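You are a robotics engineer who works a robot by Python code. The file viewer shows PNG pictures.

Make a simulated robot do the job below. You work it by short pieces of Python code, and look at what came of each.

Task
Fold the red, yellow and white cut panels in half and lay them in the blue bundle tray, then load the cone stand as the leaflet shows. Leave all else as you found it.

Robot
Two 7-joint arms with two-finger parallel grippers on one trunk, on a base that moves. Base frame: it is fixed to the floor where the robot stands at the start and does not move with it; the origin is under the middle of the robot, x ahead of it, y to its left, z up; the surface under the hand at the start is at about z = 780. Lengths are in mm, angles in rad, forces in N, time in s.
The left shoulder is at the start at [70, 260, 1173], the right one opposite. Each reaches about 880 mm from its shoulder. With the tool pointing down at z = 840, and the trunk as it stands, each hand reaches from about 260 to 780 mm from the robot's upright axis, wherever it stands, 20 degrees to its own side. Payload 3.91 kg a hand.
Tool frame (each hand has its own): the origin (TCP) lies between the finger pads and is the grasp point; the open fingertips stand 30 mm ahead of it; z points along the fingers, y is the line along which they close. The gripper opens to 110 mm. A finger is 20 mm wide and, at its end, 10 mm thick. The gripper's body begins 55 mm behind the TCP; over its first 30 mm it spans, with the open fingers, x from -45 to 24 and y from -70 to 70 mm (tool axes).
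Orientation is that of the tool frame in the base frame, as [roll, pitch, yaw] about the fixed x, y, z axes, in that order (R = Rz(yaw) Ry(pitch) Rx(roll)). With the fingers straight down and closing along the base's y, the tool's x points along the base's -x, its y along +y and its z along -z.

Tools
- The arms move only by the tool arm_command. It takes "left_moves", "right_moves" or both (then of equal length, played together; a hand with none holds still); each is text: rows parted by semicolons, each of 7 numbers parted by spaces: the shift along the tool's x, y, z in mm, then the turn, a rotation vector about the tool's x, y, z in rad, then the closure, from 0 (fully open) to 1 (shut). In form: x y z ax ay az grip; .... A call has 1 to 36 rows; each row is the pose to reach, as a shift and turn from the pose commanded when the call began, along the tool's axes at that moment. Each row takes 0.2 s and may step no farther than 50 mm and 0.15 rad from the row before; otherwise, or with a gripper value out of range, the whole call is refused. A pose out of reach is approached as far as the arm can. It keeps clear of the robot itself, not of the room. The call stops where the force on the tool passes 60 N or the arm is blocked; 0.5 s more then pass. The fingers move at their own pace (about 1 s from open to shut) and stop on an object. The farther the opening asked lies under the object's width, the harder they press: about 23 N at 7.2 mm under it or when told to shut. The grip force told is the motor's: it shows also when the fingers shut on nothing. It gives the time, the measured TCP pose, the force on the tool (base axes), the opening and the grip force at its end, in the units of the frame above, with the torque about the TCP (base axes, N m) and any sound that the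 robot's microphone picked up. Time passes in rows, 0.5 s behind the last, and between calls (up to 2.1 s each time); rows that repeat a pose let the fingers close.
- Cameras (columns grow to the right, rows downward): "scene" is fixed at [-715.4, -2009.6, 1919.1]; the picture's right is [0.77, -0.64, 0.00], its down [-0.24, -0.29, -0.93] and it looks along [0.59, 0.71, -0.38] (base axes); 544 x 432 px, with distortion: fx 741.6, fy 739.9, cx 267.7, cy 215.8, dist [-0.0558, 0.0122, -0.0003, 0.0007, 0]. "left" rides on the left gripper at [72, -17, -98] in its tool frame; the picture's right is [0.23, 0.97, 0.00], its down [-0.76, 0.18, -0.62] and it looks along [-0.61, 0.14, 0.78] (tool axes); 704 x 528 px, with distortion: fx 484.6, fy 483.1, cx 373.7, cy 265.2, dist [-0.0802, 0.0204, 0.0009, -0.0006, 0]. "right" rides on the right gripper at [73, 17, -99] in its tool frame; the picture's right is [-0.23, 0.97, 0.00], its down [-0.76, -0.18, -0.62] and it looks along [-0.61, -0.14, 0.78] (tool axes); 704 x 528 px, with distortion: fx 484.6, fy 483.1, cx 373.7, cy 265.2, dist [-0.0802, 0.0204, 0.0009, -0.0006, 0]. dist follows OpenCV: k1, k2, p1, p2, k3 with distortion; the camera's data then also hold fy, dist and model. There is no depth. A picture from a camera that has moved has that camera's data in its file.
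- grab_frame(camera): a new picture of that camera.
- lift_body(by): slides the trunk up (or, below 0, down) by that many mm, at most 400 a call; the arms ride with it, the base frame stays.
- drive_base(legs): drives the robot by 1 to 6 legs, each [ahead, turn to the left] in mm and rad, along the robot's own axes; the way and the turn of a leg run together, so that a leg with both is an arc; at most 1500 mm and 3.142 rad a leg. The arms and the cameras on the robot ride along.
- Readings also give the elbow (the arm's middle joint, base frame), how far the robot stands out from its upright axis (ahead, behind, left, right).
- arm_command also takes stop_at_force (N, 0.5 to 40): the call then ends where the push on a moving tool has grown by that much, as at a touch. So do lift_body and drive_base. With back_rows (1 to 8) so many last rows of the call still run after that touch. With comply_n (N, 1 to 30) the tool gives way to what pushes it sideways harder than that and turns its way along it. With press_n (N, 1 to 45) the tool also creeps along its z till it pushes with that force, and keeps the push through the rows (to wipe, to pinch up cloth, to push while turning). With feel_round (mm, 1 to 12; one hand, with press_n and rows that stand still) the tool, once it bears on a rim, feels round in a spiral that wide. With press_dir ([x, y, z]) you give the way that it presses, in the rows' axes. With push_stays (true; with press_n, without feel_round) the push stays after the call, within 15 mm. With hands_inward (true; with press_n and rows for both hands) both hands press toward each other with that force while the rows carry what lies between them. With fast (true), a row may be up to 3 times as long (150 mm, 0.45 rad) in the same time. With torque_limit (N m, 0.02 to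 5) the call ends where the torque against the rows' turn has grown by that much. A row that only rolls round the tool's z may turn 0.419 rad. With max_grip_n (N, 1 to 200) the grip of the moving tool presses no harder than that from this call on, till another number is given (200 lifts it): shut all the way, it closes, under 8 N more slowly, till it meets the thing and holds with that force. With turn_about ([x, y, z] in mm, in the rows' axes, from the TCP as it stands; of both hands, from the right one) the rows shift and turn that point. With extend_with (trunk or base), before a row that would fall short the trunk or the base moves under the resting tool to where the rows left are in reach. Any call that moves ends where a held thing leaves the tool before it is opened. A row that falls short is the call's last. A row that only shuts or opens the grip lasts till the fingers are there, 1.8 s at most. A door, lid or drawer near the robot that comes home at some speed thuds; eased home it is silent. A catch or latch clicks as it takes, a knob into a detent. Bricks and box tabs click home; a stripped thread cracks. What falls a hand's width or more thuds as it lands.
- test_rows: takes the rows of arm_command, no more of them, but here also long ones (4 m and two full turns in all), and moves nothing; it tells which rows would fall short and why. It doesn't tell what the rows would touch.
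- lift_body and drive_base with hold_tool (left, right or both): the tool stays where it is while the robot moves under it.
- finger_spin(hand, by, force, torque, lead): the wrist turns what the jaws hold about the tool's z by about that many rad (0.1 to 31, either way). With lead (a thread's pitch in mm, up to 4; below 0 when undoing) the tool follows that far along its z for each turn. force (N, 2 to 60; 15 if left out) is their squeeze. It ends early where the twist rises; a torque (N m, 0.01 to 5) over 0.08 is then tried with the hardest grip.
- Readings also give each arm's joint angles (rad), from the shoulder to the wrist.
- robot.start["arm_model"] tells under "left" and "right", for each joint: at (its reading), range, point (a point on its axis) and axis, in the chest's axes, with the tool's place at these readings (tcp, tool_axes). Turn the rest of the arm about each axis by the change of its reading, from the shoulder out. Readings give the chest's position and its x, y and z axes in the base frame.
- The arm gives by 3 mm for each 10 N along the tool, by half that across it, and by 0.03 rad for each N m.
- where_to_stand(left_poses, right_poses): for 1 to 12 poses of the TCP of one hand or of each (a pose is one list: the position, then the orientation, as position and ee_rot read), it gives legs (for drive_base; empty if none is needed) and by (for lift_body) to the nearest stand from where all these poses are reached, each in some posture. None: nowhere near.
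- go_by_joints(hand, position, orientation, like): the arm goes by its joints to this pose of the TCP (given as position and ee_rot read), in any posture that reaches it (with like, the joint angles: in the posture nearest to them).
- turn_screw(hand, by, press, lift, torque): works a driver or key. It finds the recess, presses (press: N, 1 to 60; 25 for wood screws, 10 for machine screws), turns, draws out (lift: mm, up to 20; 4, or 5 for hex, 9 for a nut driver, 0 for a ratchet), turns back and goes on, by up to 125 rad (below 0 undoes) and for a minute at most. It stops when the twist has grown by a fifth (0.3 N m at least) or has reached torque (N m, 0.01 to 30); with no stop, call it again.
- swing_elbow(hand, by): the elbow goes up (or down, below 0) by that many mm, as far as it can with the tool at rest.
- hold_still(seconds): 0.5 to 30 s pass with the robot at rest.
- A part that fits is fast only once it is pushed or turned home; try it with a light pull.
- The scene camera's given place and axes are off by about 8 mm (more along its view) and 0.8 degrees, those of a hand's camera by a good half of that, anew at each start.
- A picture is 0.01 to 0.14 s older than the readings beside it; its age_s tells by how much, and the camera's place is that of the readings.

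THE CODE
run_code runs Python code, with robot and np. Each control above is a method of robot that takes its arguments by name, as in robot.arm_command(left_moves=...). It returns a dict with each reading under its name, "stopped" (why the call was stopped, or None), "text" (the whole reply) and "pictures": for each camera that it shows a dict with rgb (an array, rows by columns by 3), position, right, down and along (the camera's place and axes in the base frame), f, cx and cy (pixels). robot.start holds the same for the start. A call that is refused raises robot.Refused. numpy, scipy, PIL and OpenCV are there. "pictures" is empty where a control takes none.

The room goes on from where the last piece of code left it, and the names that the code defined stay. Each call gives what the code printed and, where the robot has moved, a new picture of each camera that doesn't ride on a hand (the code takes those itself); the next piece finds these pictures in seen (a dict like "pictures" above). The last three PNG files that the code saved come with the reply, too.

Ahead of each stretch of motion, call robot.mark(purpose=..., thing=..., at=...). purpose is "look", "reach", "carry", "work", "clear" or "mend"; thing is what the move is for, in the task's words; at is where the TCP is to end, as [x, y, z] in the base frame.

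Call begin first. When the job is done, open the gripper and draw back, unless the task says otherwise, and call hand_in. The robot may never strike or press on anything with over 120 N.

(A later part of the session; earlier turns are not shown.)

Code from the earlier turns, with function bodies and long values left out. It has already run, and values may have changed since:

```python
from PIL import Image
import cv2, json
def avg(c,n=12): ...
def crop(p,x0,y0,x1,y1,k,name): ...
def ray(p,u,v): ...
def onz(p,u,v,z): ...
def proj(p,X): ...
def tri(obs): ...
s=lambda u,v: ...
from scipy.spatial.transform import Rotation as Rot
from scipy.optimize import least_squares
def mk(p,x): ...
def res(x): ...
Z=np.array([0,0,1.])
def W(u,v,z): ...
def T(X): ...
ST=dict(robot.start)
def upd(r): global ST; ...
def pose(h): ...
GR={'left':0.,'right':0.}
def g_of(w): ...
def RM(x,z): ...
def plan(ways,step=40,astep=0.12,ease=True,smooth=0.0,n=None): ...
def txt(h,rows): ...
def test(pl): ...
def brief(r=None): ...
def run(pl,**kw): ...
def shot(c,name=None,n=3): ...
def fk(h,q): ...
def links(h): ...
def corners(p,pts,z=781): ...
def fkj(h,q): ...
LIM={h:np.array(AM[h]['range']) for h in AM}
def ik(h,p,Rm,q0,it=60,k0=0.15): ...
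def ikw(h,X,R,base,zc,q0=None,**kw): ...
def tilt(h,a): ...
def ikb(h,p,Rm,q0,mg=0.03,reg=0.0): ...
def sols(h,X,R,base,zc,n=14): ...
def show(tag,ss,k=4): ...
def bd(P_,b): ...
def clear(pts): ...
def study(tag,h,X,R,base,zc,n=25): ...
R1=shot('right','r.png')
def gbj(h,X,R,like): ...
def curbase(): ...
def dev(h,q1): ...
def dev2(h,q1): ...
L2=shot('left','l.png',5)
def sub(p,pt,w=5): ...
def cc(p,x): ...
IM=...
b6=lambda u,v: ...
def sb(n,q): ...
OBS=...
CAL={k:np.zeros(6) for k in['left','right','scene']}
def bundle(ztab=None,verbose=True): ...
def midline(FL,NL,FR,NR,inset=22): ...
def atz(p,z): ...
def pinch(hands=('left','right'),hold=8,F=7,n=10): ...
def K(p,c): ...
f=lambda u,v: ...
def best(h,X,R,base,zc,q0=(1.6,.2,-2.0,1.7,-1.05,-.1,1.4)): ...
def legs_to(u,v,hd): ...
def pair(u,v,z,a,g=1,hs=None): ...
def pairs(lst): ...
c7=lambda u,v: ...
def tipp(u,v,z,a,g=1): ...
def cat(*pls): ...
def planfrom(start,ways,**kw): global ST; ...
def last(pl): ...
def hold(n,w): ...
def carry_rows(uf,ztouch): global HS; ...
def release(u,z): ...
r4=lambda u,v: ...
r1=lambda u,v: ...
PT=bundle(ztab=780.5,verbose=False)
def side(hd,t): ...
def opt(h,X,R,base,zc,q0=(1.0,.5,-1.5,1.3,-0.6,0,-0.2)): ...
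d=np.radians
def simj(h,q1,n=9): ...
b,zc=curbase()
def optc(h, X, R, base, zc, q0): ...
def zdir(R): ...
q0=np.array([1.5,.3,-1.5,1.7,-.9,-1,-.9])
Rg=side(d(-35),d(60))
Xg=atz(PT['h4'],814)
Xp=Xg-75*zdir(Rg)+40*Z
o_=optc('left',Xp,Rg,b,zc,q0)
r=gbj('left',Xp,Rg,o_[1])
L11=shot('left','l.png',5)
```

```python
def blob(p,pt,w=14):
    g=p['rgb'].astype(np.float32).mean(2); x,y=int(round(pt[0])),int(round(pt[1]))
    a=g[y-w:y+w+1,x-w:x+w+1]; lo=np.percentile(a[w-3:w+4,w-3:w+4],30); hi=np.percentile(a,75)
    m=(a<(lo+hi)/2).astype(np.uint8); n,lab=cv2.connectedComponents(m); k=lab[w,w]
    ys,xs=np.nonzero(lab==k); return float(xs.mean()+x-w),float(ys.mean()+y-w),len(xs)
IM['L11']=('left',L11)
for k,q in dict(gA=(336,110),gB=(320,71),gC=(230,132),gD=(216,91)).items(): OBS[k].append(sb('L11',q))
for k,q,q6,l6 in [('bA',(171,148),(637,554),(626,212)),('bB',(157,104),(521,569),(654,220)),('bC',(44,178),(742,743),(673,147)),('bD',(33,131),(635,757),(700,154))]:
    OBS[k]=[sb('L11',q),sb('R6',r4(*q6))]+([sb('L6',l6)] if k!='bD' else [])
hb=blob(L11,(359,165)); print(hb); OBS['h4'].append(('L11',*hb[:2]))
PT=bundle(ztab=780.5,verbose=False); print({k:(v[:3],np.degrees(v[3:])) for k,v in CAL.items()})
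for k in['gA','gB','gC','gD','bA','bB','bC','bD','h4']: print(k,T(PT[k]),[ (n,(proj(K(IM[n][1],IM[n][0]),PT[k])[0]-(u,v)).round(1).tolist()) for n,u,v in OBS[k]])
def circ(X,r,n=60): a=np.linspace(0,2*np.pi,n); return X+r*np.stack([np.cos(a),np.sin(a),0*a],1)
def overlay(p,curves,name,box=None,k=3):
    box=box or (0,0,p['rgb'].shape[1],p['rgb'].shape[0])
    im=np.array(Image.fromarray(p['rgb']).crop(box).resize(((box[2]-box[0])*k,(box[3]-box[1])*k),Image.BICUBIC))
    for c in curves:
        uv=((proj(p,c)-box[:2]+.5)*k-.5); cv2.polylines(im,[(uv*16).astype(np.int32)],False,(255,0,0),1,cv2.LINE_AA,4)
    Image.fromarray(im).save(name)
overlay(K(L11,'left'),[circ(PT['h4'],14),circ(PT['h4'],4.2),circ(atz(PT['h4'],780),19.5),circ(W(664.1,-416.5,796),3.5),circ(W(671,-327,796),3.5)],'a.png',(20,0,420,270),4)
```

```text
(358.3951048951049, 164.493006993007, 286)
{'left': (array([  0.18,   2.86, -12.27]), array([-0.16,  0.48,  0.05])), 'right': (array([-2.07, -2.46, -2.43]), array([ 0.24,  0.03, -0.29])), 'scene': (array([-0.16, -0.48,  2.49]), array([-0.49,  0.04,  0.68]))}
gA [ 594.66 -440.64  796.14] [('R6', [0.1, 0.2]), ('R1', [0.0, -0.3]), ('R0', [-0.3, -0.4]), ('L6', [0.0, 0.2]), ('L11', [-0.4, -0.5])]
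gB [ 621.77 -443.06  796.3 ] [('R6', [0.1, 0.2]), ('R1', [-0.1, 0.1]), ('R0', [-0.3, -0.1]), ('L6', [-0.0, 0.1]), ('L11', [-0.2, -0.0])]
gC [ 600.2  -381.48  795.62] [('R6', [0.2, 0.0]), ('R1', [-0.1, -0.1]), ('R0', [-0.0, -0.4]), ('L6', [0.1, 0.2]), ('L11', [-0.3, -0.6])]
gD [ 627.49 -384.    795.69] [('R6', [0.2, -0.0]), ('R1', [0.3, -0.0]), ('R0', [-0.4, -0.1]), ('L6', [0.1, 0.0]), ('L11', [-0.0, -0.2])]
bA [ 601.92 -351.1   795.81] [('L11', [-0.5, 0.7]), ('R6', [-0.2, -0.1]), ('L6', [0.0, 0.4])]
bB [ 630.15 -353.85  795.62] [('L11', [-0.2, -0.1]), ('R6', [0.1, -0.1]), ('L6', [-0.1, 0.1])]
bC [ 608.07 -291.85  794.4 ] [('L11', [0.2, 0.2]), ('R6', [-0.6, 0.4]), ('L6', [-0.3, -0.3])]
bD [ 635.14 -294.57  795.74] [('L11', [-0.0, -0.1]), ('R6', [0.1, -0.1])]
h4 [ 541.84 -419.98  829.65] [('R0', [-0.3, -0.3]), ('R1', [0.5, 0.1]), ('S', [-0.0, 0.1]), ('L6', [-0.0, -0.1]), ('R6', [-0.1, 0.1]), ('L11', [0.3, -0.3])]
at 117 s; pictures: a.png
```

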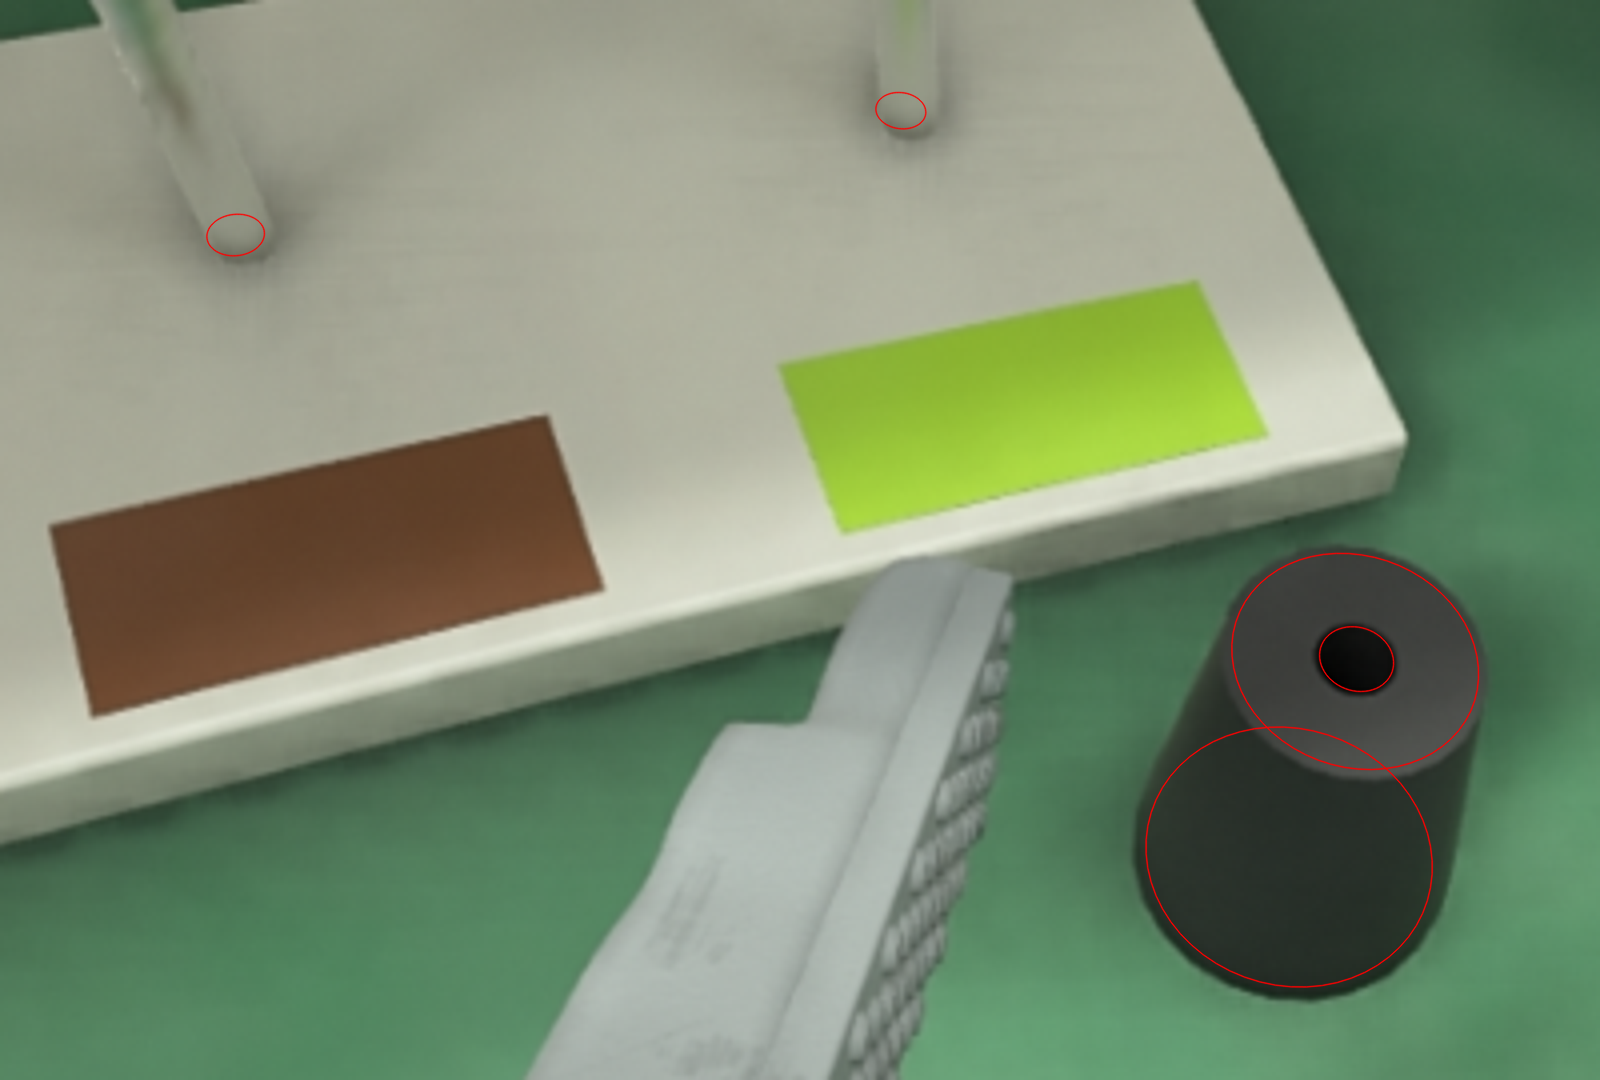

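```python
def grasp_pose(top,hd,t=60,zg=815,off=7):
    R=side(d(hd),d(t)); return atz(top,zg)-off*zdir(R),R
def close(h,n=2,**kw):
    r=upd(robot.arm_command(**{h+'_moves':'; '.join(['0 0 0 0 0 0 1']*n)},**kw)); GR[h]=1.; return r
def tool_of(h,X):
    p,R=pose(h); return R.inv().apply(X-p)
Xg,Rg=grasp_pose(PT['h4'],-35); G54=g_of(55)
robot.mark(purpose='reach',thing='black cone holder',at=Xg.tolist())
pl=plan({'left':[(Xg-35*zdir(Rg)+8*Z,Rg,G54),(Xg,Rg,G54)]},step=25,smooth=0.8)
r=run(pl); brief(r)
La=shot('left',None,3); ha=blob(La,proj(K(La,'left'),PT['h4'])[0],22); print(ha,T(onz(K(La,'left'),*ha[:2],830)))
r=close('left'); brief(r)
Lb=shot('left','l.png',3); hb=blob(Lb,ha[:2],22); Xh=onz(K(Lb,'left'),*hb[:2],830); print(hb,T(Xh),tool_of('left',Xh))
```

```text
left uvz [ 537.7  -417.17  818.4 ] F [-0.4, 0.1, -0.1] w 56.2 gf 0.0 elb [361.59 -32.14 980.  ] q [1.51, 0.5, -1.64, 2.02, -0.61, -0.81, -1.11]
right uvz [ 335.05 -720.33  954.7 ] F [0.0, 0.0, -0.2] w 80.4 gf 0.1 elb [ 205.54 -938.29 1245.  ] q [2.54, 0.72, -2.03, 2.33, -1.25, 0.61, 1.55]
t 118.8 base [-99.5, -439.6, -0.1] chest [-99.3, -442.0, 1004.6]
  > left joints allow a turn about the tool's z of: [2.269, -4.363]
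(378.22285067873304, 207.3212669683258, 884) [ 541.82 -419.27  830.  ]
left uvz [ 537.78 -416.96  818.  ] F [-0.4, 0.2, 0.5] w 36.0 gf 23.0 elb [361.59 -32.14 980.  ] q [1.5, 0.5, -1.64, 2.02, -0.61, -0.81, -1.11]
right uvz [ 334.96 -720.34  954.7 ] F [0.1, 0.1, -0.2] w 80.4 gf 0.1 elb [ 205.54 -938.29 1245.  ] q [2.54, 0.72, -2.03, 2.33, -1.25, 0.61, 1.55]
t 119.8 base [-99.5, -439.6, -0.1] chest [-99.4, -442.0, 1004.6]
  > left_mean force: [-0.24, 0.22, 0.28]
  > right_mean force: [0.12, 0.04, -0.19]
  > left joints allow a turn about the tool's z of: [2.269, -4.363]
(380.1160409556314, 206.3811149032992, 879) [ 541.77 -419.51  830.  ] [12.76 -0.2  -1.88]
at 120 s; pictures: scene, l.png
```

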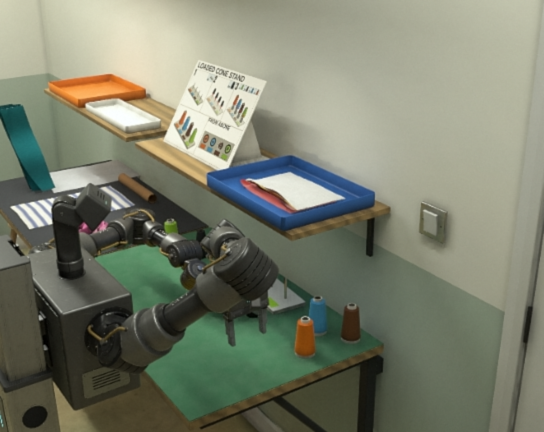

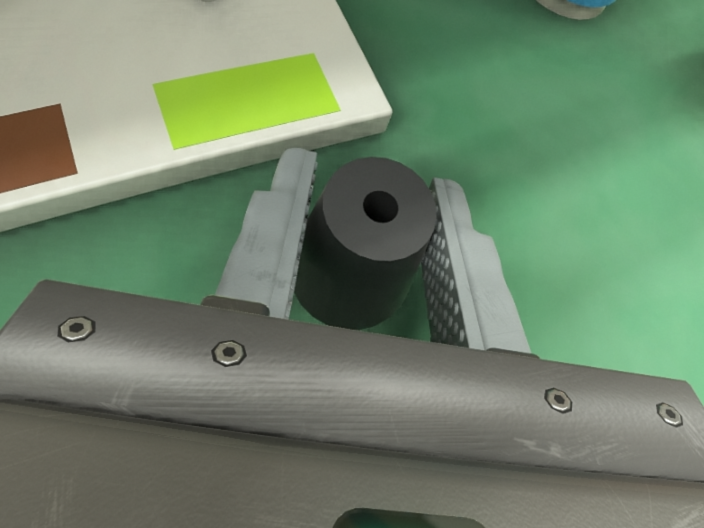

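```python
IM['La']=('left',La); OBS['h4'].append(('La',*ha[:2]))
for k,q in dict(gA=(339,111),gB=(314,54),gC=(174,148),gD=(153,84),bA=(77,174),bB=(61,104)).items(): OBS[k].append(sb('La',q))
PT=bundle(ztab=780.3,verbose=False); print({k:(v[:3],np.degrees(v[3:])) for k,v in CAL.items()})
def held(h,p,uv,ztop,H):
    """top and bottom of the held thing in the tool frame, taken while it stands on the table"""
    X=onz(K(p,h),uv[0],uv[1],ztop); return dict(top=tool_of(h,X),bot=tool_of(h,X-H*Z),uv=uv[:2])
HD=held('left',Lb,hb,830,50); print(HD)
gc=np.mean([PT[k] for k in['gA','gB','gC','gD']],0); bc=np.mean([PT[k] for k in['bA','bB','bC','bD']],0)
ev=atz(bc-gc,0); ev/=np.linalg.norm(ev); en=np.cross(ev,Z); print(T(gc),T(bc),T(ev),T(en))
PINS={4-i:atz(gc+52.5*en+90*i*ev,866) for i in range(4)}; print({k:T(v) for k,v in PINS.items()})
def over(X,R,hd_=None): return X-R.apply((hd_ or HD)['bot'])
p0,R0_=pose('left'); dirh=atz(zdir(Rg),0); dirh/=np.linalg.norm(dirh)
robot.mark(purpose='carry',thing='black cone holder',at=over(atz(PINS[4],796),Rg).tolist())
Xs=over(atz(PINS[4],876),Rg)
pl=plan({'left':[(p0+45*Z,Rg,1),(Xs-85*dirh,Rg,1),(Xs-62*dirh,Rg,1)]},step=28,smooth=1)
t=test(pl); r=run(pl); brief(r)
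Lc=shot('left',None,5); print(blob(Lc,hb[:2],22))
def pinc(X,r=4): return [circ(X,r),circ(X-3*Z,r),circ(atz(X,796),r)]
overlay(K(Lc,'left'),pinc(PINS[4])+pinc(PINS[3]),'a.png',(0,0,528,330),3)
```

```text
{'left': (array([  0.46,   2.82, -12.15]), array([-0.16,  0.45,  0.05])), 'right': (array([-2.1 , -2.56, -2.37]), array([ 0.24,  0.03, -0.28])), 'scene': (array([-0.4 , -0.53,  2.24]), array([-0.5 ,  0.05,  0.68]))}
{'top': array([12.79,  0.01, -1.82]), 'bot': array([-30.55,  -0.03,  23.1 ]), 'uv': (380.1160409556314, 206.3811149032992)}
[ 611.02 -412.34  795.84] [ 618.87 -322.99  795.3 ] [0.09 1.   0.  ] [ 1.   -0.09  0.  ]
{4: array([ 663.31, -416.94,  866.  ]), 3: array([ 671.19, -327.28,  866.  ]), 2: array([ 679.07, -237.63,  866.  ]), 1: array([ 686.95, -147.97,  866.  ])}
every row is in reach
left uvz [ 608.04 -378.55  914.5 ] F [0.0, 0.5, -0.2] w 36.0 gf 23.1 elb [ 351.8  -16.1 1044. ] q [1.69, 0.55, -1.56, 1.83, -0.72, -0.49, -1.1]
right uvz [ 335.04 -720.23  954.8 ] F [0.1, -0.2, -0.1] w 80.4 gf 0.0 elb [ 205.54 -938.29 1245.  ] q [2.54, 0.72, -2.02, 2.33, -1.25, 0.61, 1.55]
t 121.9 base [-99.5, -439.6, -0.1] chest [-99.3, -441.7, 1004.0]
  > left joints allow a turn about the tool's z of: [2.094, -4.363]
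(380.2608200455581, 206.40888382687928, 878)
at 122 s; pictures: scene, a.png
```

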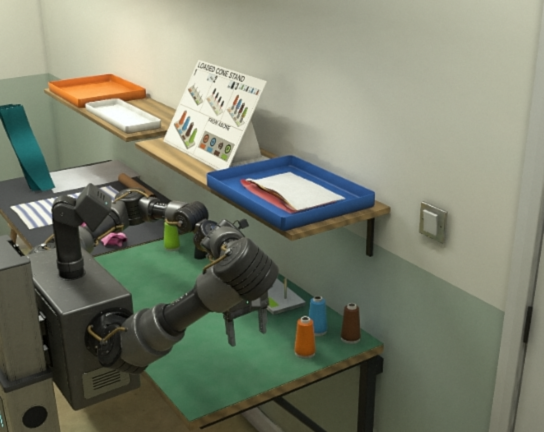

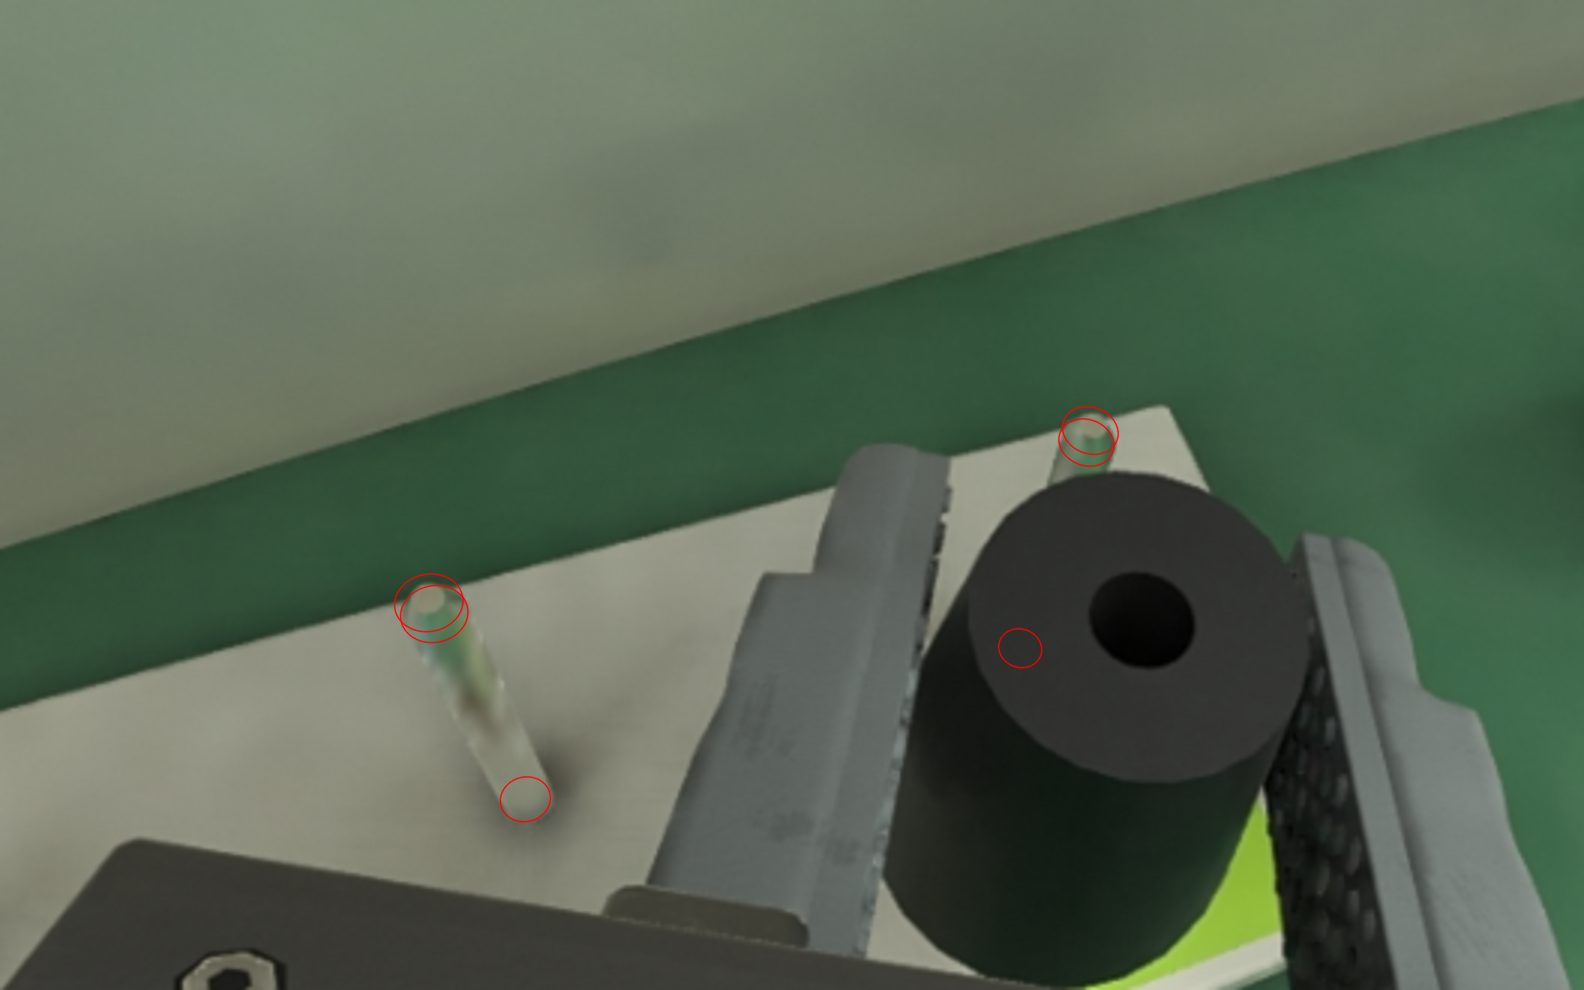

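```python
def thread(h,pin,R,zhover=873,zseat=795,F=5,hd_=None):
    Xs=over(atz(pin,zhover),R,hd_)
    r=run(plan({h:[(Xs+2*Z,R,1)]},step=25)); 
    p,Rm=pose(h); print('hover err',T(p+Rm.apply((hd_ or HD)['bot'])-atz(pin,zhover+2)),np.degrees((Rm.inv()*R).magnitude()))
    if r['stopped']: brief(r); return r
    r=run(plan({h:[(over(atz(pin,zseat),R,hd_),R,1)]},step=10,ease=False),stop_at_force=F)
    p,Rm=pose(h); print('bottom at',T(p+Rm.apply((hd_ or HD)['bot'])),'F',r[h+'_contact_force'],r['stopped']); return r
r=thread('left',PINS[4],Rg); brief(r)
Ld=shot('left','l.png',3)
```

```text
hover err [-0.53 -0.    0.49] 0.27109020758254565
bottom at [ 663.6  -416.85  796.  ] F [0.2, 0.2, 2.9] None
left uvz [ 659.68 -414.08  834.  ] F [0.2, 0.2, 2.9] w 36.0 gf 23.0 elb [373.88 -61.98 987.  ] q [1.52, 0.42, -1.62, 1.56, -0.5, -0.47, -1.33]
right uvz [ 334.96 -720.34  954.8 ] F [0.0, 0.0, -0.1] w 80.4 gf 0.1 elb [ 205.54 -938.29 1245.  ] q [2.54, 0.72, -2.02, 2.33, -1.25, 0.61, 1.55]
t 127.0 base [-99.5, -439.6, -0.1] chest [-99.5, -441.8, 1004.0]
  > left joints allow a turn about the tool's z of: [2.269, -5.76]
at 127 s; pictures: scene, l.png
```

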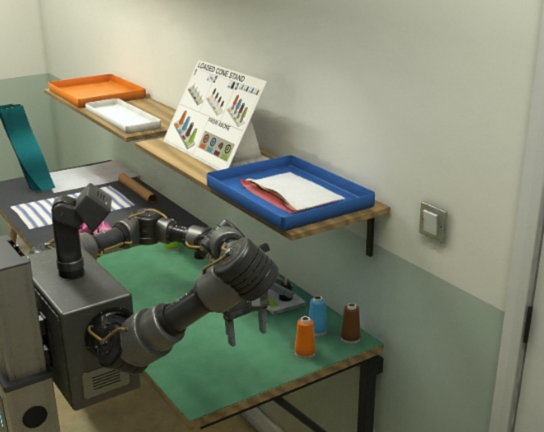

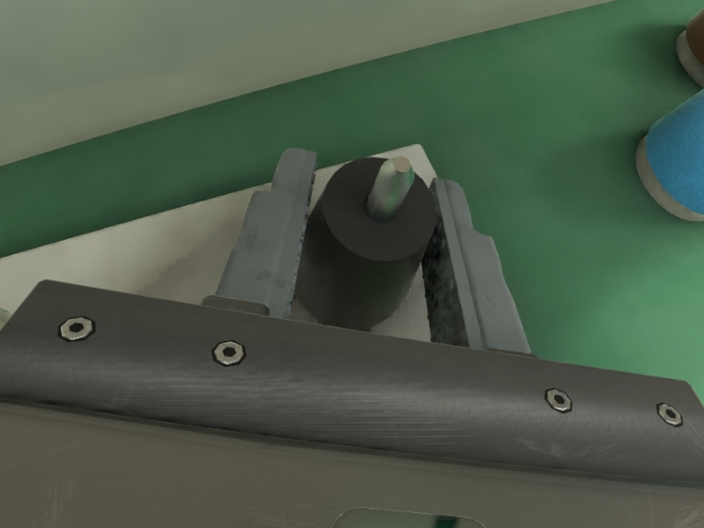

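```python
def letgo(h,g,back=55,up=0):
    p,R=pose(h); return {h:[(p,R,g)]*2},(p-back*zdir(R)+up*Z,R,g)
def predict(h,pl,every=3):
    b,zc=curbase(); q=np.array(ST[h+'_joint angles']); worst=(1e9,)
    for p,R,g in pl[h][::every]+pl[h][-1:]:
        e,q,mg,el,cl=optc(h,p,R,b,zc,q)
        if cl[0]<worst[0]: worst=(cl[0],cl,T(p).round(),el,mg,e)
    print('predicted worst',worst)
p0,w=letgo('left',G54)
Xg,Rg=grasp_pose(PT['h1'],3); Xp=Xg-60*zdir(Rg)+25*Z
p1=planfrom(last(p0),{'left':[w,(W(565,-300,885),side(d(-28),d(60)),G54),(W(545,-90,885),side(d(-10),d(60)),G54),(Xp,Rg,G54)]},step=40,smooth=1.2)
pl=cat(p0,p1); predict('left',pl); t=test(pl)
if 'fall short' not in t['text']:
    robot.mark(purpose='clear',thing='black cone holder',at=w[0].tolist())
    robot.mark(purpose='reach',thing='black cone holder',at=Xg.tolist())
    r=run(pl); brief(r)
    La=shot('left',None,4); ha=blob(La,proj(K(La,'left'),PT['h1'])[0],16); print(ha,T(onz(K(La,'left'),*ha[:2],830)),T(PT['h1']))
    overlay(K(La,'left'),[circ(atz(PT[k],830),15) for k in['h1','h2','h3']],'l.png',k=1)
```

```text
predicted worst (77, (77, 'table', 5), array([ 660., -414.,  834.]), array([373., -62., 981.]), np.float64(0.82), 0)
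every row is in reach
left uvz [546.58  22.36 873.6 ] F [-0.1, 0.0, 0.1] w 55.2 gf 0.1 elb [ 133.16  172.39 1009.  ] q [1.61, 1.33, -1.57, 2.02, -0.7, -0.6, -1.13]
right uvz [ 334.93 -720.14  954.8 ] F [0.1, 0.0, 0.2] w 80.4 gf 0.1 elb [ 205.54 -938.29 1245.  ] q [2.54, 0.72, -2.03, 2.33, -1.25, 0.61, 1.55]
t 131.1 base [-99.5, -439.6, -0.1] chest [-99.4, -441.7, 1005.1]
  > left joints allow a turn about the tool's z of: [1.92, -4.014]
(365.5625, 152.65178571428572, 336) [605.75  25.27 830.  ] [605.83  25.68 829.32]
at 131 s; pictures: scene, l.png
```

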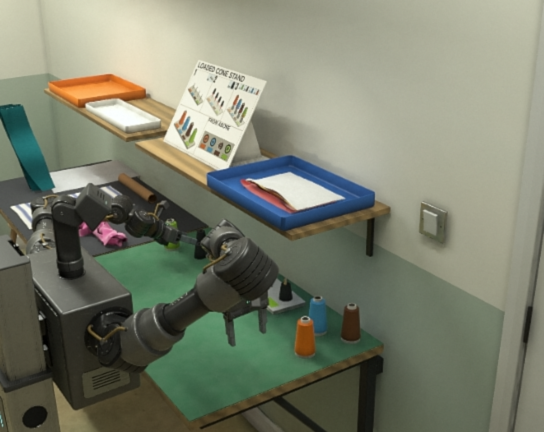

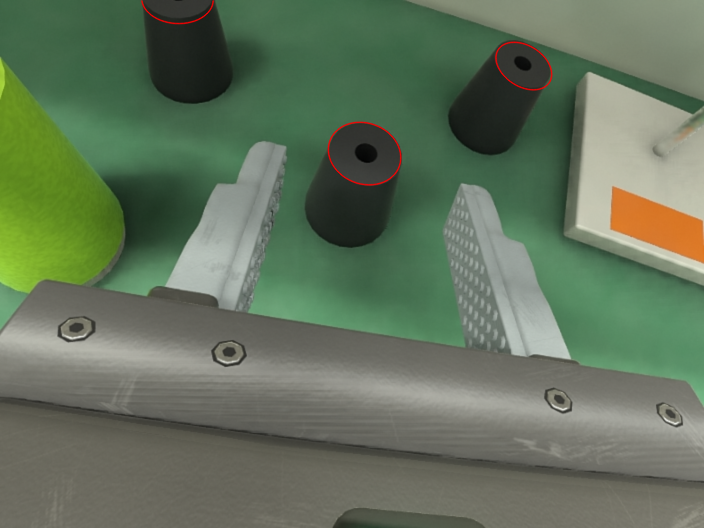

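```python
h3b=blob(La,(522,64),12); H3=onz(K(La,'left'),*h3b[:2],830); print('h3',T(H3))
def pick_holder(top,hd,via=None):
    global HD,Lb
    Xg,Rg=grasp_pose(top,hd); robot.mark(purpose='reach',thing='black cone holder',at=Xg.tolist())
    pl=plan({'left':[(Xg-28*zdir(Rg)+6*Z,Rg,G54),(Xg,Rg,G54)]},step=25,smooth=0.8)
    r=run(pl)
    if r['stopped']: brief(r); raise SystemExit
    r=close('left'); print('grip',r['left_gripper_width'],r['left_gripper_force'],r['left_contact_force'],r['stopped'])
    Lb=shot('left',None,3); hb=blob(Lb,(380,200),24); HD=held('left',Lb,hb,830,50); print(hb,HD)
    return Rg
def to_pin(k,hd,vias,short=66):
    R=side(d(hd),d(60)); dirh=atz(zdir(R),0); dirh/=np.linalg.norm(dirh); p0,R0_=pose('left')
    Xs=over(atz(PINS[k],876),R)
    robot.mark(purpose='carry',thing='black cone holder',at=over(atz(PINS[k],796),R).tolist())
    pl=plan({'left':[(p0+55*Z,R0_,1)]+vias+[(Xs-short*dirh,R,1)]},step=36,smooth=1.1)
    predict('left',pl); t=test(pl)
    if 'fall short' in t['text']: raise SystemExit
    r=run(pl); brief(r); return R
pick_holder(onz(K(La,'left'),*ha[:2],830),3)
Rp=to_pin(3,-22,[(W(595,-60,912),side(d(-5),d(60)),1)])
Lc=shot('left',None,5); print(blob(Lc,HD['uv'],22))
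overlay(K(Lc,'left'),pinc(PINS[2])+pinc(PINS[3])+pinc(PINS[4]),'a.png',(0,0,704,330),2)
```

```text
h3 [681.96 -41.63 830.  ]
grip 36.5 23.3 [0.0, 0.0, 0.4] None
(379.472, 203.81485714285714, 875) {'top': array([13.26, -0.57, -0.84]), 'bot': array([-30.01,  -0.4 ,  24.21]), 'uv': (379.472, 203.81485714285714)}
predicted worst (48, (48, 'shelf', 3), array([ 604., -301.,  914.]), array([ 331.,   21., 1038.]), np.float64(0.57), 0)
every row is in reach
left uvz [ 604.72 -300.75  914.3 ] F [-0.1, 0.3, 0.0] w 36.5 gf 23.3 elb [ 329.69   20.73 1053.  ] q [1.73, 0.66, -1.58, 1.93, -0.86, -0.63, -0.89]
right uvz [ 335.03 -720.13  954.8 ] F [0.2, -0.1, -0.1] w 80.4 gf 0.0 elb [ 204.54 -938.4  1244.9 ] q [2.54, 0.72, -2.02, 2.33, -1.25, 0.61, 1.55]
t 136.5 base [-99.5, -439.6, -0.1] chest [-99.3, -441.7, 1003.7]
  > left joints allow a turn about the tool's z of: [2.269, -4.014]
(379.50517836593787, 203.9252013808976, 869)
at 137 s; pictures: scene, a.png
```

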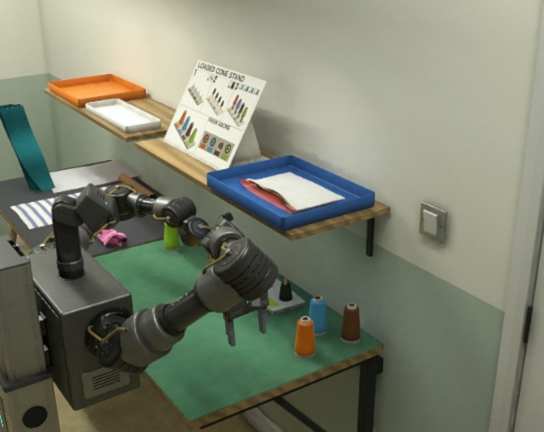

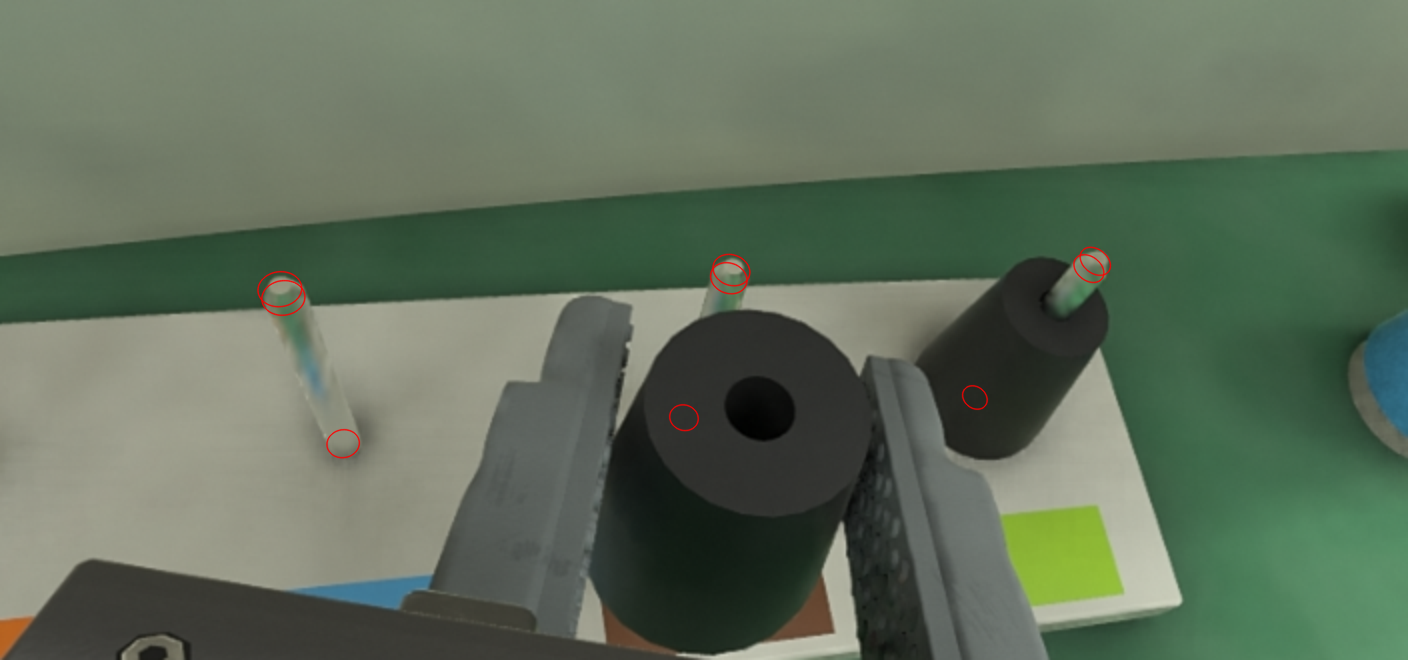

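```python
r=thread('left',PINS[3],Rp)
bz=(pose('left')[0]+pose('left')[1].apply(HD['bot']))[2]
Ld=shot('left','r.png',2)
if bz<799:
    p0,w=letgo('left',G54)
    Xg,Rg=grasp_pose(H3,3); Xp=Xg-60*zdir(Rg)+25*Z
    p1=planfrom(last(p0),{'left':[w,(W(590,-230,888),side(d(-15),d(60)),G54),(W(600,-90,885),side(d(0),d(60)),G54),(Xp,Rg,G54)]},step=40,smooth=1.2)
    pl=cat(p0,p1); predict('left',pl); t=test(pl)
    if 'fall short' not in t['text']:
        robot.mark(purpose='reach',thing='black cone holder',at=Xg.tolist())
        r=run(pl); brief(r)
        La=shot('left',None,4); ha=blob(La,proj(K(La,'left'),H3)[0],16); print(ha,T(onz(K(La,'left'),*ha[:2],830)),T(H3))
        overlay(K(La,'left'),[circ(H3,15)]+pinc(PINS[1]),'l.png',k=1)
```

```text
hover err [-0.31 -0.28 -0.31] 0.19259488844646364
bottom at [ 671.84 -327.27  796.05] F [0.3, 0.6, 0.9] None
predicted worst (77, (77, 'table', 5), array([ 666., -325.,  834.]), array([353., -14., 995.]), np.float64(0.85), 0)
every row is in reach
left uvz [623.7 -44.  873. ] F [0.0, 0.2, -0.1] w 54.7 gf 0.0 elb [ 227.8   125.33 1020.  ] q [1.64, 1.05, -1.63, 1.83, -0.72, -0.66, -1.04]
right uvz [ 335.14 -720.22  954.7 ] F [0.2, -0.2, -0.1] w 80.4 gf 0.0 elb [ 205.54 -938.29 1246.  ] q [2.53, 0.73, -2.03, 2.33, -1.25, 0.61, 1.55]
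t 144.4 base [-99.5, -439.6, -0.1] chest [-99.3, -441.8, 1005.6]
  > left joints allow a turn about the tool's z of: [2.094, -4.189]
(366.5982142857143, 152.88392857142858, 336) [682.29 -41.7  830.  ] [681.96 -41.63 830.  ]
at 144 s; pictures: scene, r.png, l.png
```

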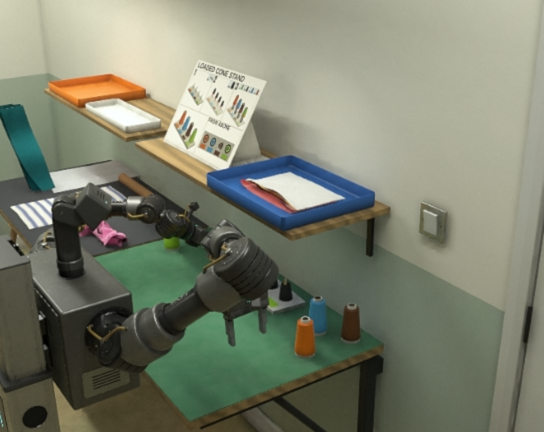

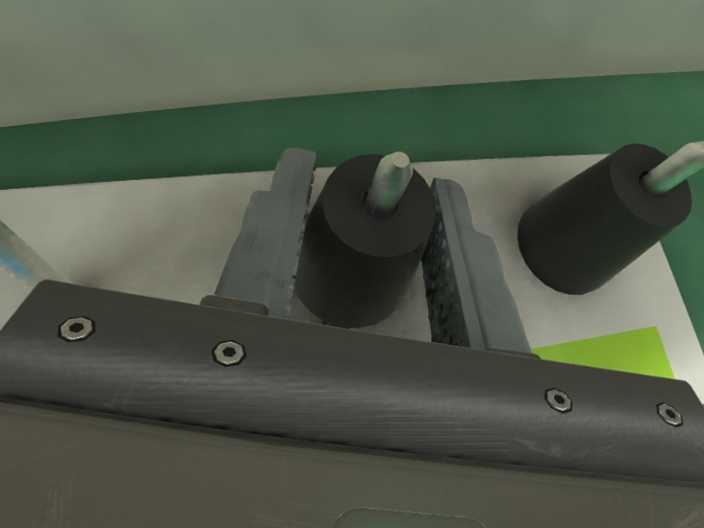

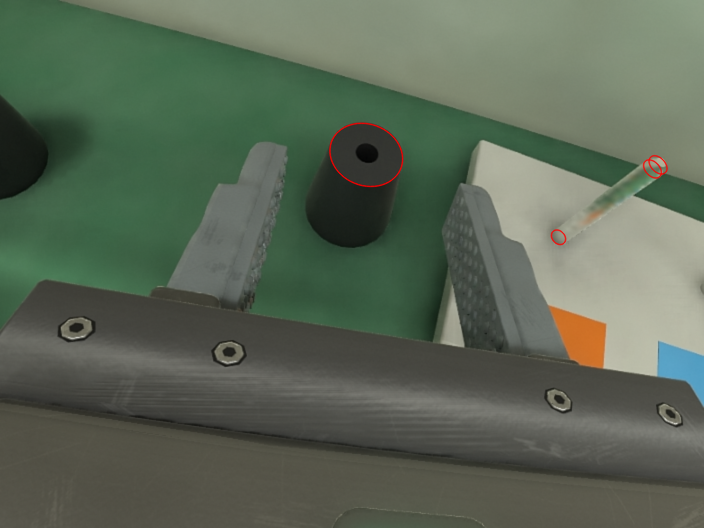

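```python
def carry_thread(k,hd,vias,F=5,zseat=795):
    R=side(d(hd),d(60)); p0,R0_=pose('left'); pin=PINS[k]
    robot.mark(purpose='carry',thing='black cone holder',at=over(atz(pin,796),R).tolist())
    pl=plan({'left':[(p0+70*Z,R0_,1)]+vias+[(over(atz(pin,884),R)-14*atz(zdir(R),0),R,1),(over(atz(pin,875),R),R,1)]},step=34,smooth=0.7)
    predict('left',pl); t=test(pl)
    if 'fall short' in t['text']: raise SystemExit
    r=run(pl)
    if r['stopped']: brief(r); raise SystemExit
    p,Rm=pose('left'); print('hover err',T(p+Rm.apply(HD['bot'])-atz(pin,875)),np.degrees((Rm.inv()*R).magnitude()))
    Lc=shot('left',None,1); print(blob(Lc,HD['uv'],22))
    r=run(plan({'left':[(over(atz(pin,zseat),R),R,1)]},step=10,ease=False),stop_at_force=F)
    p,Rm=pose('left'); bt=T(p+Rm.apply(HD['bot'])); print('bottom at',bt,'F',r['left_contact_force'],r['stopped']); return bt[2]
pick_holder(onz(K(La,'left'),*ha[:2],830),3)
bz=carry_thread(2,-14,[(W(655,-75,922),side(d(-2),d(60)),1)])
Ld=shot('left','l.png',2)
# geometry for the last holder, next to the green cone
def bodyclear(X,R,cyl,w=55):
    """least distance from the gripper's boxes to upright cones (u,v,r_bottom,r_top,z0,z1)"""
    boxes=[((-45,-70,-120),(24,70,-55)),((-10,w/2,-55),(10,w/2+18,0)),((-10,-w/2-18,-55),(10,-w/2,0)),((-10,w/2,0),(10,w/2+11,30)),((-10,-w/2-11,0),(10,-w/2,30)),((-45,-45,-235),(45,45,-120))]
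    u,v,r0,r1,z0,z1=cyl; pts=np.vstack([circ(W(u,v,z0+(z1-z0)*a),r0+(r1-r0)*a,25) for a in np.linspace(0,1,12)])
    Q=R.inv().apply(pts-X); return round(float(min(bd(Q,b_).min() for b_ in boxes)),1)
GREEN=(556.5,147.3,30,21,780,890)
for hd in[40,45,50,55,60]:
  for t_ in [60]:
    Xg,Rg=grasp_pose(PT['h2'],hd,t_); b,zc=curbase()
    print(hd,t_,[bodyclear(Xg-k*zdir(Rg),Rg,GREEN) for k in(0,20,40,60,90)],optc('left',Xg,Rg,b,zc,q0),optc('left',Xg-60*zdir(Rg),Rg,b,zc,q0)[2:])
```

```text
grip 36.2 23.0 [-0.2, 0.3, 1.0] None
(380.3267670915411, 203.5932792584009, 863) {'top': array([12.93, -0.11, -0.42]), 'bot': array([-30.34,  -0.25,  24.63]), 'uv': (380.3267670915411, 203.5932792584009)}
predicted worst (40, (40, 'shelf', 3), array([ 658., -147.,  922.]), array([ 288.,   76., 1019.]), np.float64(0.57), 0)
every row is in reach
hover err [ 0.3  -0.86 -1.92] 0.38707128459818696
(380.43706293706293, 203.72610722610722, 858)
bottom at [ 679.58 -237.04  796.03] F [-0.2, 0.2, 0.0] None
40 60 [0.0, 0.0, 3.8, 16.4, 23.0] (0, array([ 1.27,  0.94, -1.17,  1.37, -0.83, -1.03, -1.03]), np.float64(0.64), array([254., 101., 942.]), (62, 'table', 5)) (np.float64(0.26), array([ 258.,  104., 1002.]), (92, 'table', 5))
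45 60 [0.0, 2.5, 11.2, 23.2, 30.1] (0, array([ 1.58,  0.87, -1.68,  1.31, -0.96, -0.92, -0.61]), np.float64(0.51), array([ 282.,   82., 1002.]), (62, 'table', 5)) (np.float64(0.18), array([ 283.,   80., 1033.]), (84, 'shelf', 3))
50 60 [4.0, 9.1, 20.0, 28.9, 35.8] (0, array([ 1.2 ,  0.83, -0.98,  1.28, -0.93, -1.24, -0.99]), np.float64(0.54), array([277.,  74., 921.]), (62, 'table', 5)) (np.float64(0.13), array([ 305.,   51., 1059.]), (71, 'shelf', 3))
55 60 [9.1, 16.3, 28.6, 34.3, 41.0] (0, array([ 1.08,  0.76, -0.77,  1.27, -0.75, -1.4 , -1.24]), np.float64(0.61), array([280.,  59., 888.]), (44, 'table', 3)) (np.float64(0.09), array([ 325.,   21., 1075.]), (60, 'shelf', 3))
60 60 [14.2, 24.0, 34.5, 39.8, 46.4] (0, array([ 1.31,  0.72, -1.08,  1.09, -1.14, -1.31, -0.7 ]), np.float64(0.33), array([311.,  43., 940.]), (62, 'table', 5)) (np.float64(0.06), array([ 341.,   -7., 1081.]), (52, 'shelf', 3))
at 153 s; pictures: scene, l.png
```

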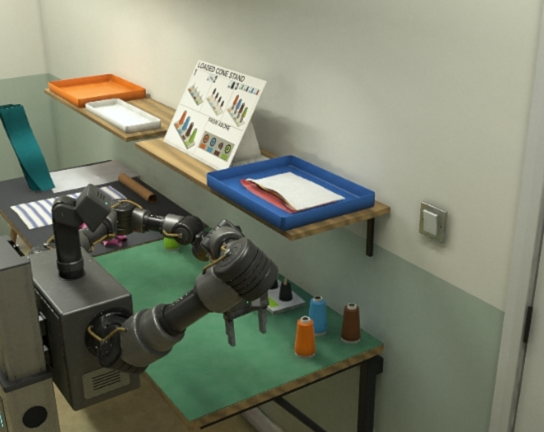

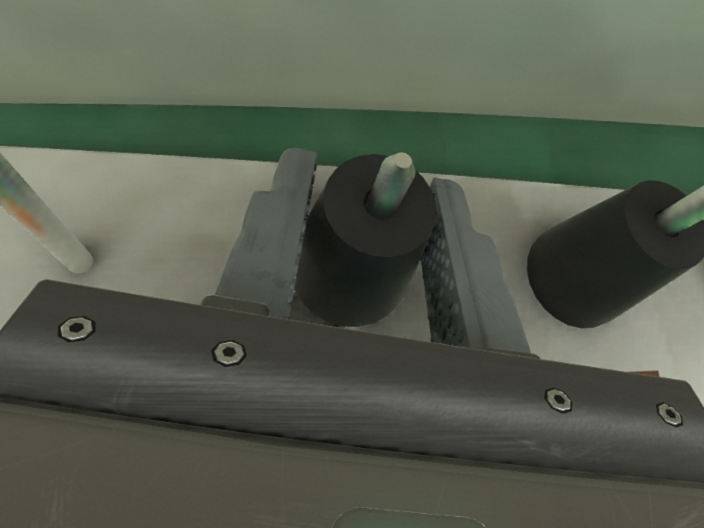

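```python
def conec(c): 
    u,v,r0,r1,z0,z1=c; return [circ(W(u,v,z0),r0),circ(W(u,v,z1),r1)]
im=Image.new('RGB',(1500,800))
overlay(K(L2,'left'),conec((556.5,147.3,28,21,780,880))+[circ(W(556.5,147.3,890),12.5)],'t1.png',(580,170,704,330),5)
overlay(K(R1,'right'),conec((544.4,-679.4,28,21,780,880))+[circ(W(544.4,-679.4,890),12.5)]+conec((642.1,-605.9,28,21,780,880))+conec((695.3,-692.6,28,21,780,880)),'t2.png',(280,215,420,380),5)
im.paste(Image.open('t1.png'),(0,0)); im.paste(Image.open('t2.png'),(700,0)); im.save('a.png')
p0,w=letgo('left',G54)
Xg,Rg=grasp_pose(PT['h2'],58); Xp=Xg-45*zdir(Rg)+12*Z
p1=planfrom(last(p0),{'left':[w,(W(610,-120,895),side(d(8),d(60)),G54),(W(625,10,885),side(d(38),d(60)),G54),(Xp,Rg,G54)]},step=40,astep=0.13,smooth=1.2)
pl=cat(p0,p1); predict('left',pl,2); t=test(pl)
PC={k:(*T(PINS[k])[:2],4,4,796,866) for k in PINS}
print([ (bodyclear(p,R,GREEN),bodyclear(p,R,PC[1])) for p,R,g in pl['left']])
```

```text
predicted worst (45, (45, 'shelf', 3), array([623.,  -5., 885.]), array([ 299.,   47., 1097.]), np.float64(0.18), 0)
every row is in reach
[(260.2, 33.7), (260.2, 33.7), (257.3, 39.1), (245.2, 37.0), (236.4, 25.8), (215.2, 38.1), (192.3, 39.7), (169.0, 41.2), (146.5, 60.8), (124.5, 83.5), (100.3, 88.4), (76.6, 93.0), (56.1, 98.1), (41.7, 97.5), (34.7, 99.4)]
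at 153 s; pictures: scene, t1.png, t2.png, a.png
```

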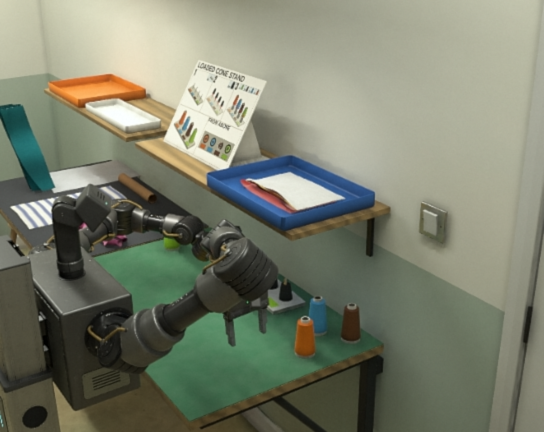

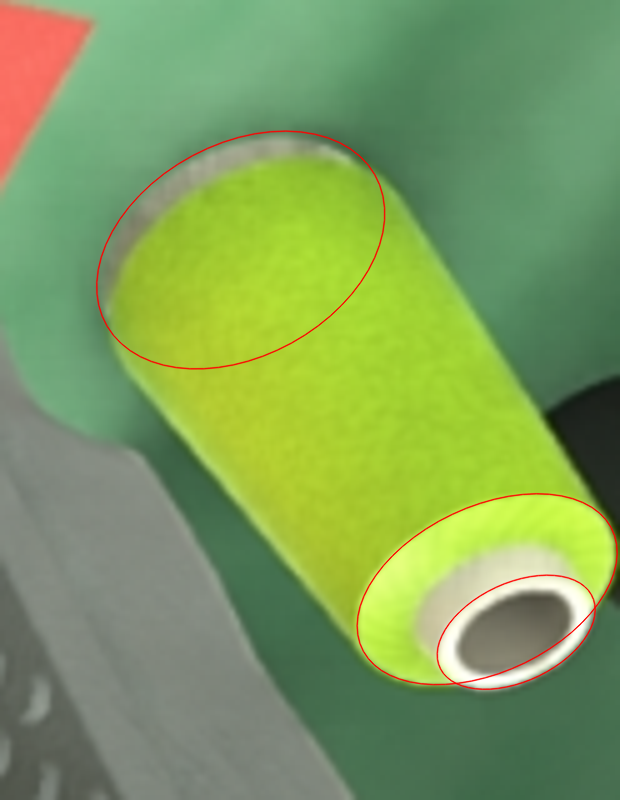

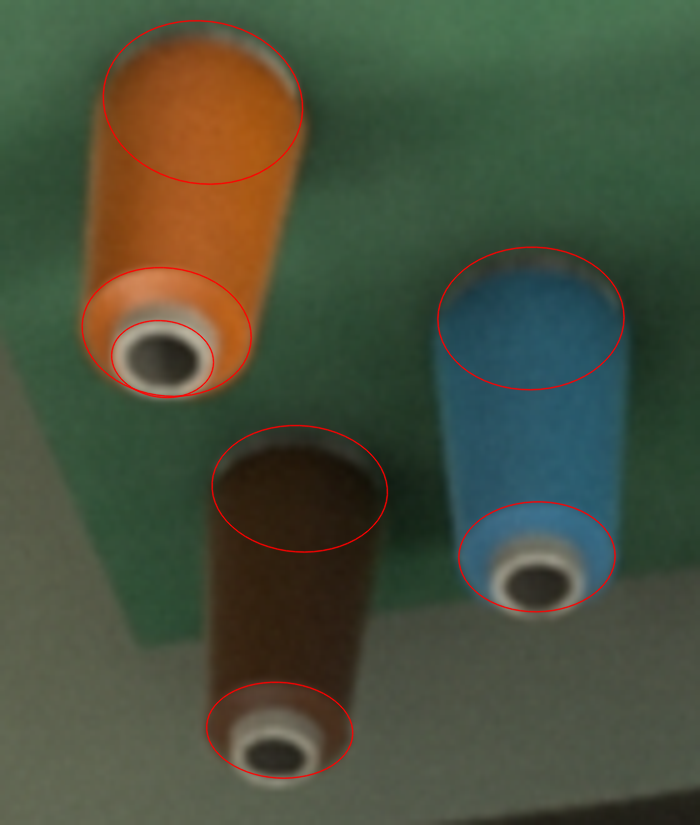

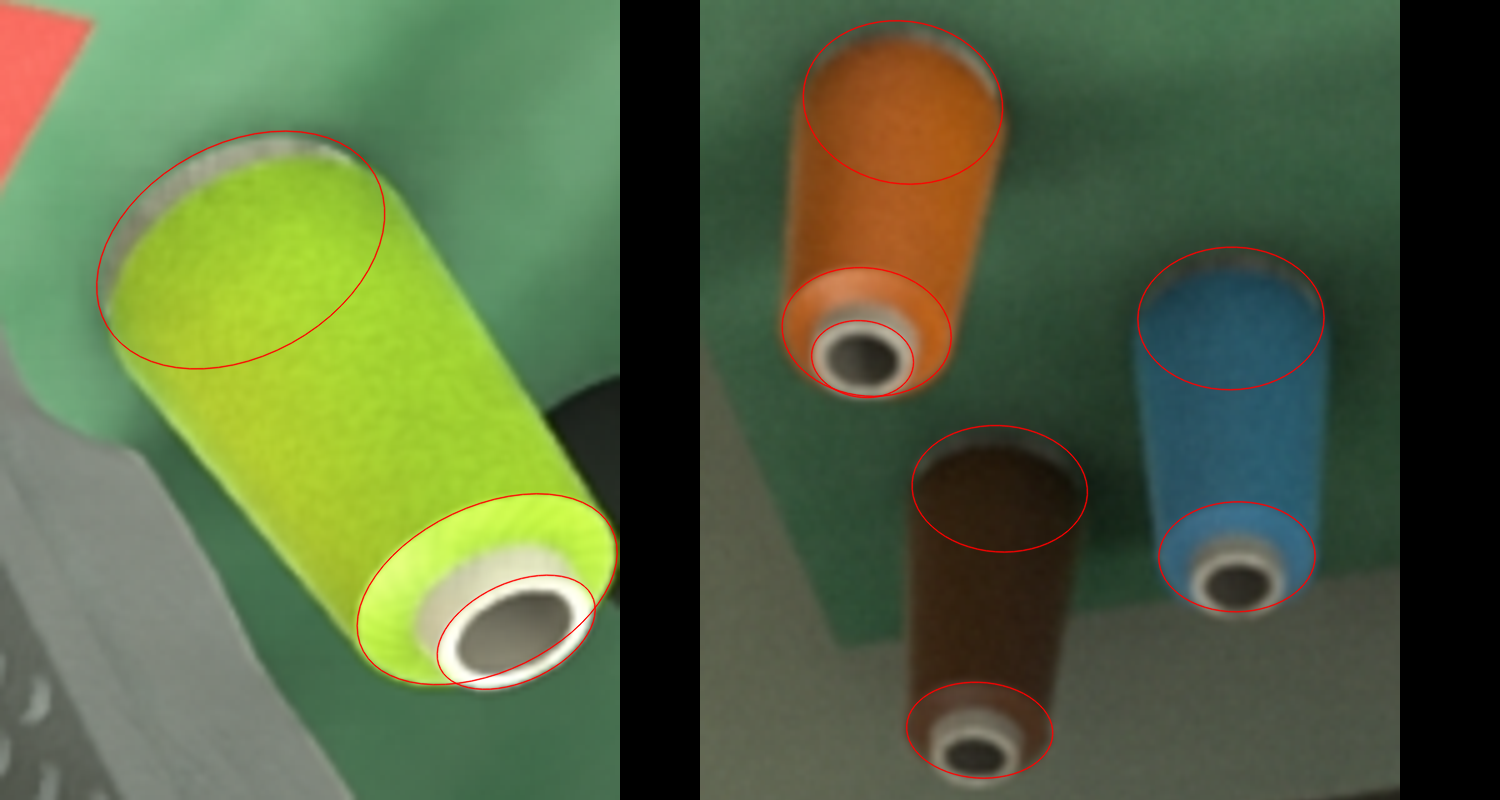

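```python
robot.mark(purpose='reach',thing='black cone holder',at=Xg.tolist())
r=run(pl); brief(r); print(clear(T(links('left'))))
La=shot('left',None,4); ha=blob(La,proj(K(La,'left'),atz(PT['h2'],830))[0],16); H2=onz(K(La,'left'),*ha[:2],830); print(ha,T(H2),T(PT['h2']))
overlay(K(La,'left'),[circ(H2,15)]+conec((556.5,147.3,28,21,780,880)),'l.png',k=1)
```

```text
left uvz [637.08  81.88 852.7 ] F [0.1, 0.2, 0.2] w 55.2 gf 0.0 elb [ 332.97    9.01 1077.  ] q [1.84, 0.61, -2.12, 1.27, -1.36, -0.72, 0.11]
right uvz [ 335.03 -720.13  954.8 ] F [0.1, 0.0, 0.0] w 80.4 gf 0.0 elb [ 205.54 -938.29 1245.  ] q [2.54, 0.72, -2.03, 2.33, -1.25, 0.61, 1.55]
t 156.6 base [-99.5, -439.6, -0.1] chest [-99.3, -441.7, 1004.2]
  > left joints allow a turn about the tool's z of: [3.316, -2.967]
(54, 'shelf', 3)
(378.5, 147.23350253807106, 394) [664.45 122.05 830.  ] [661.2  120.21 831.14]
at 157 s; pictures: scene, l.png
```

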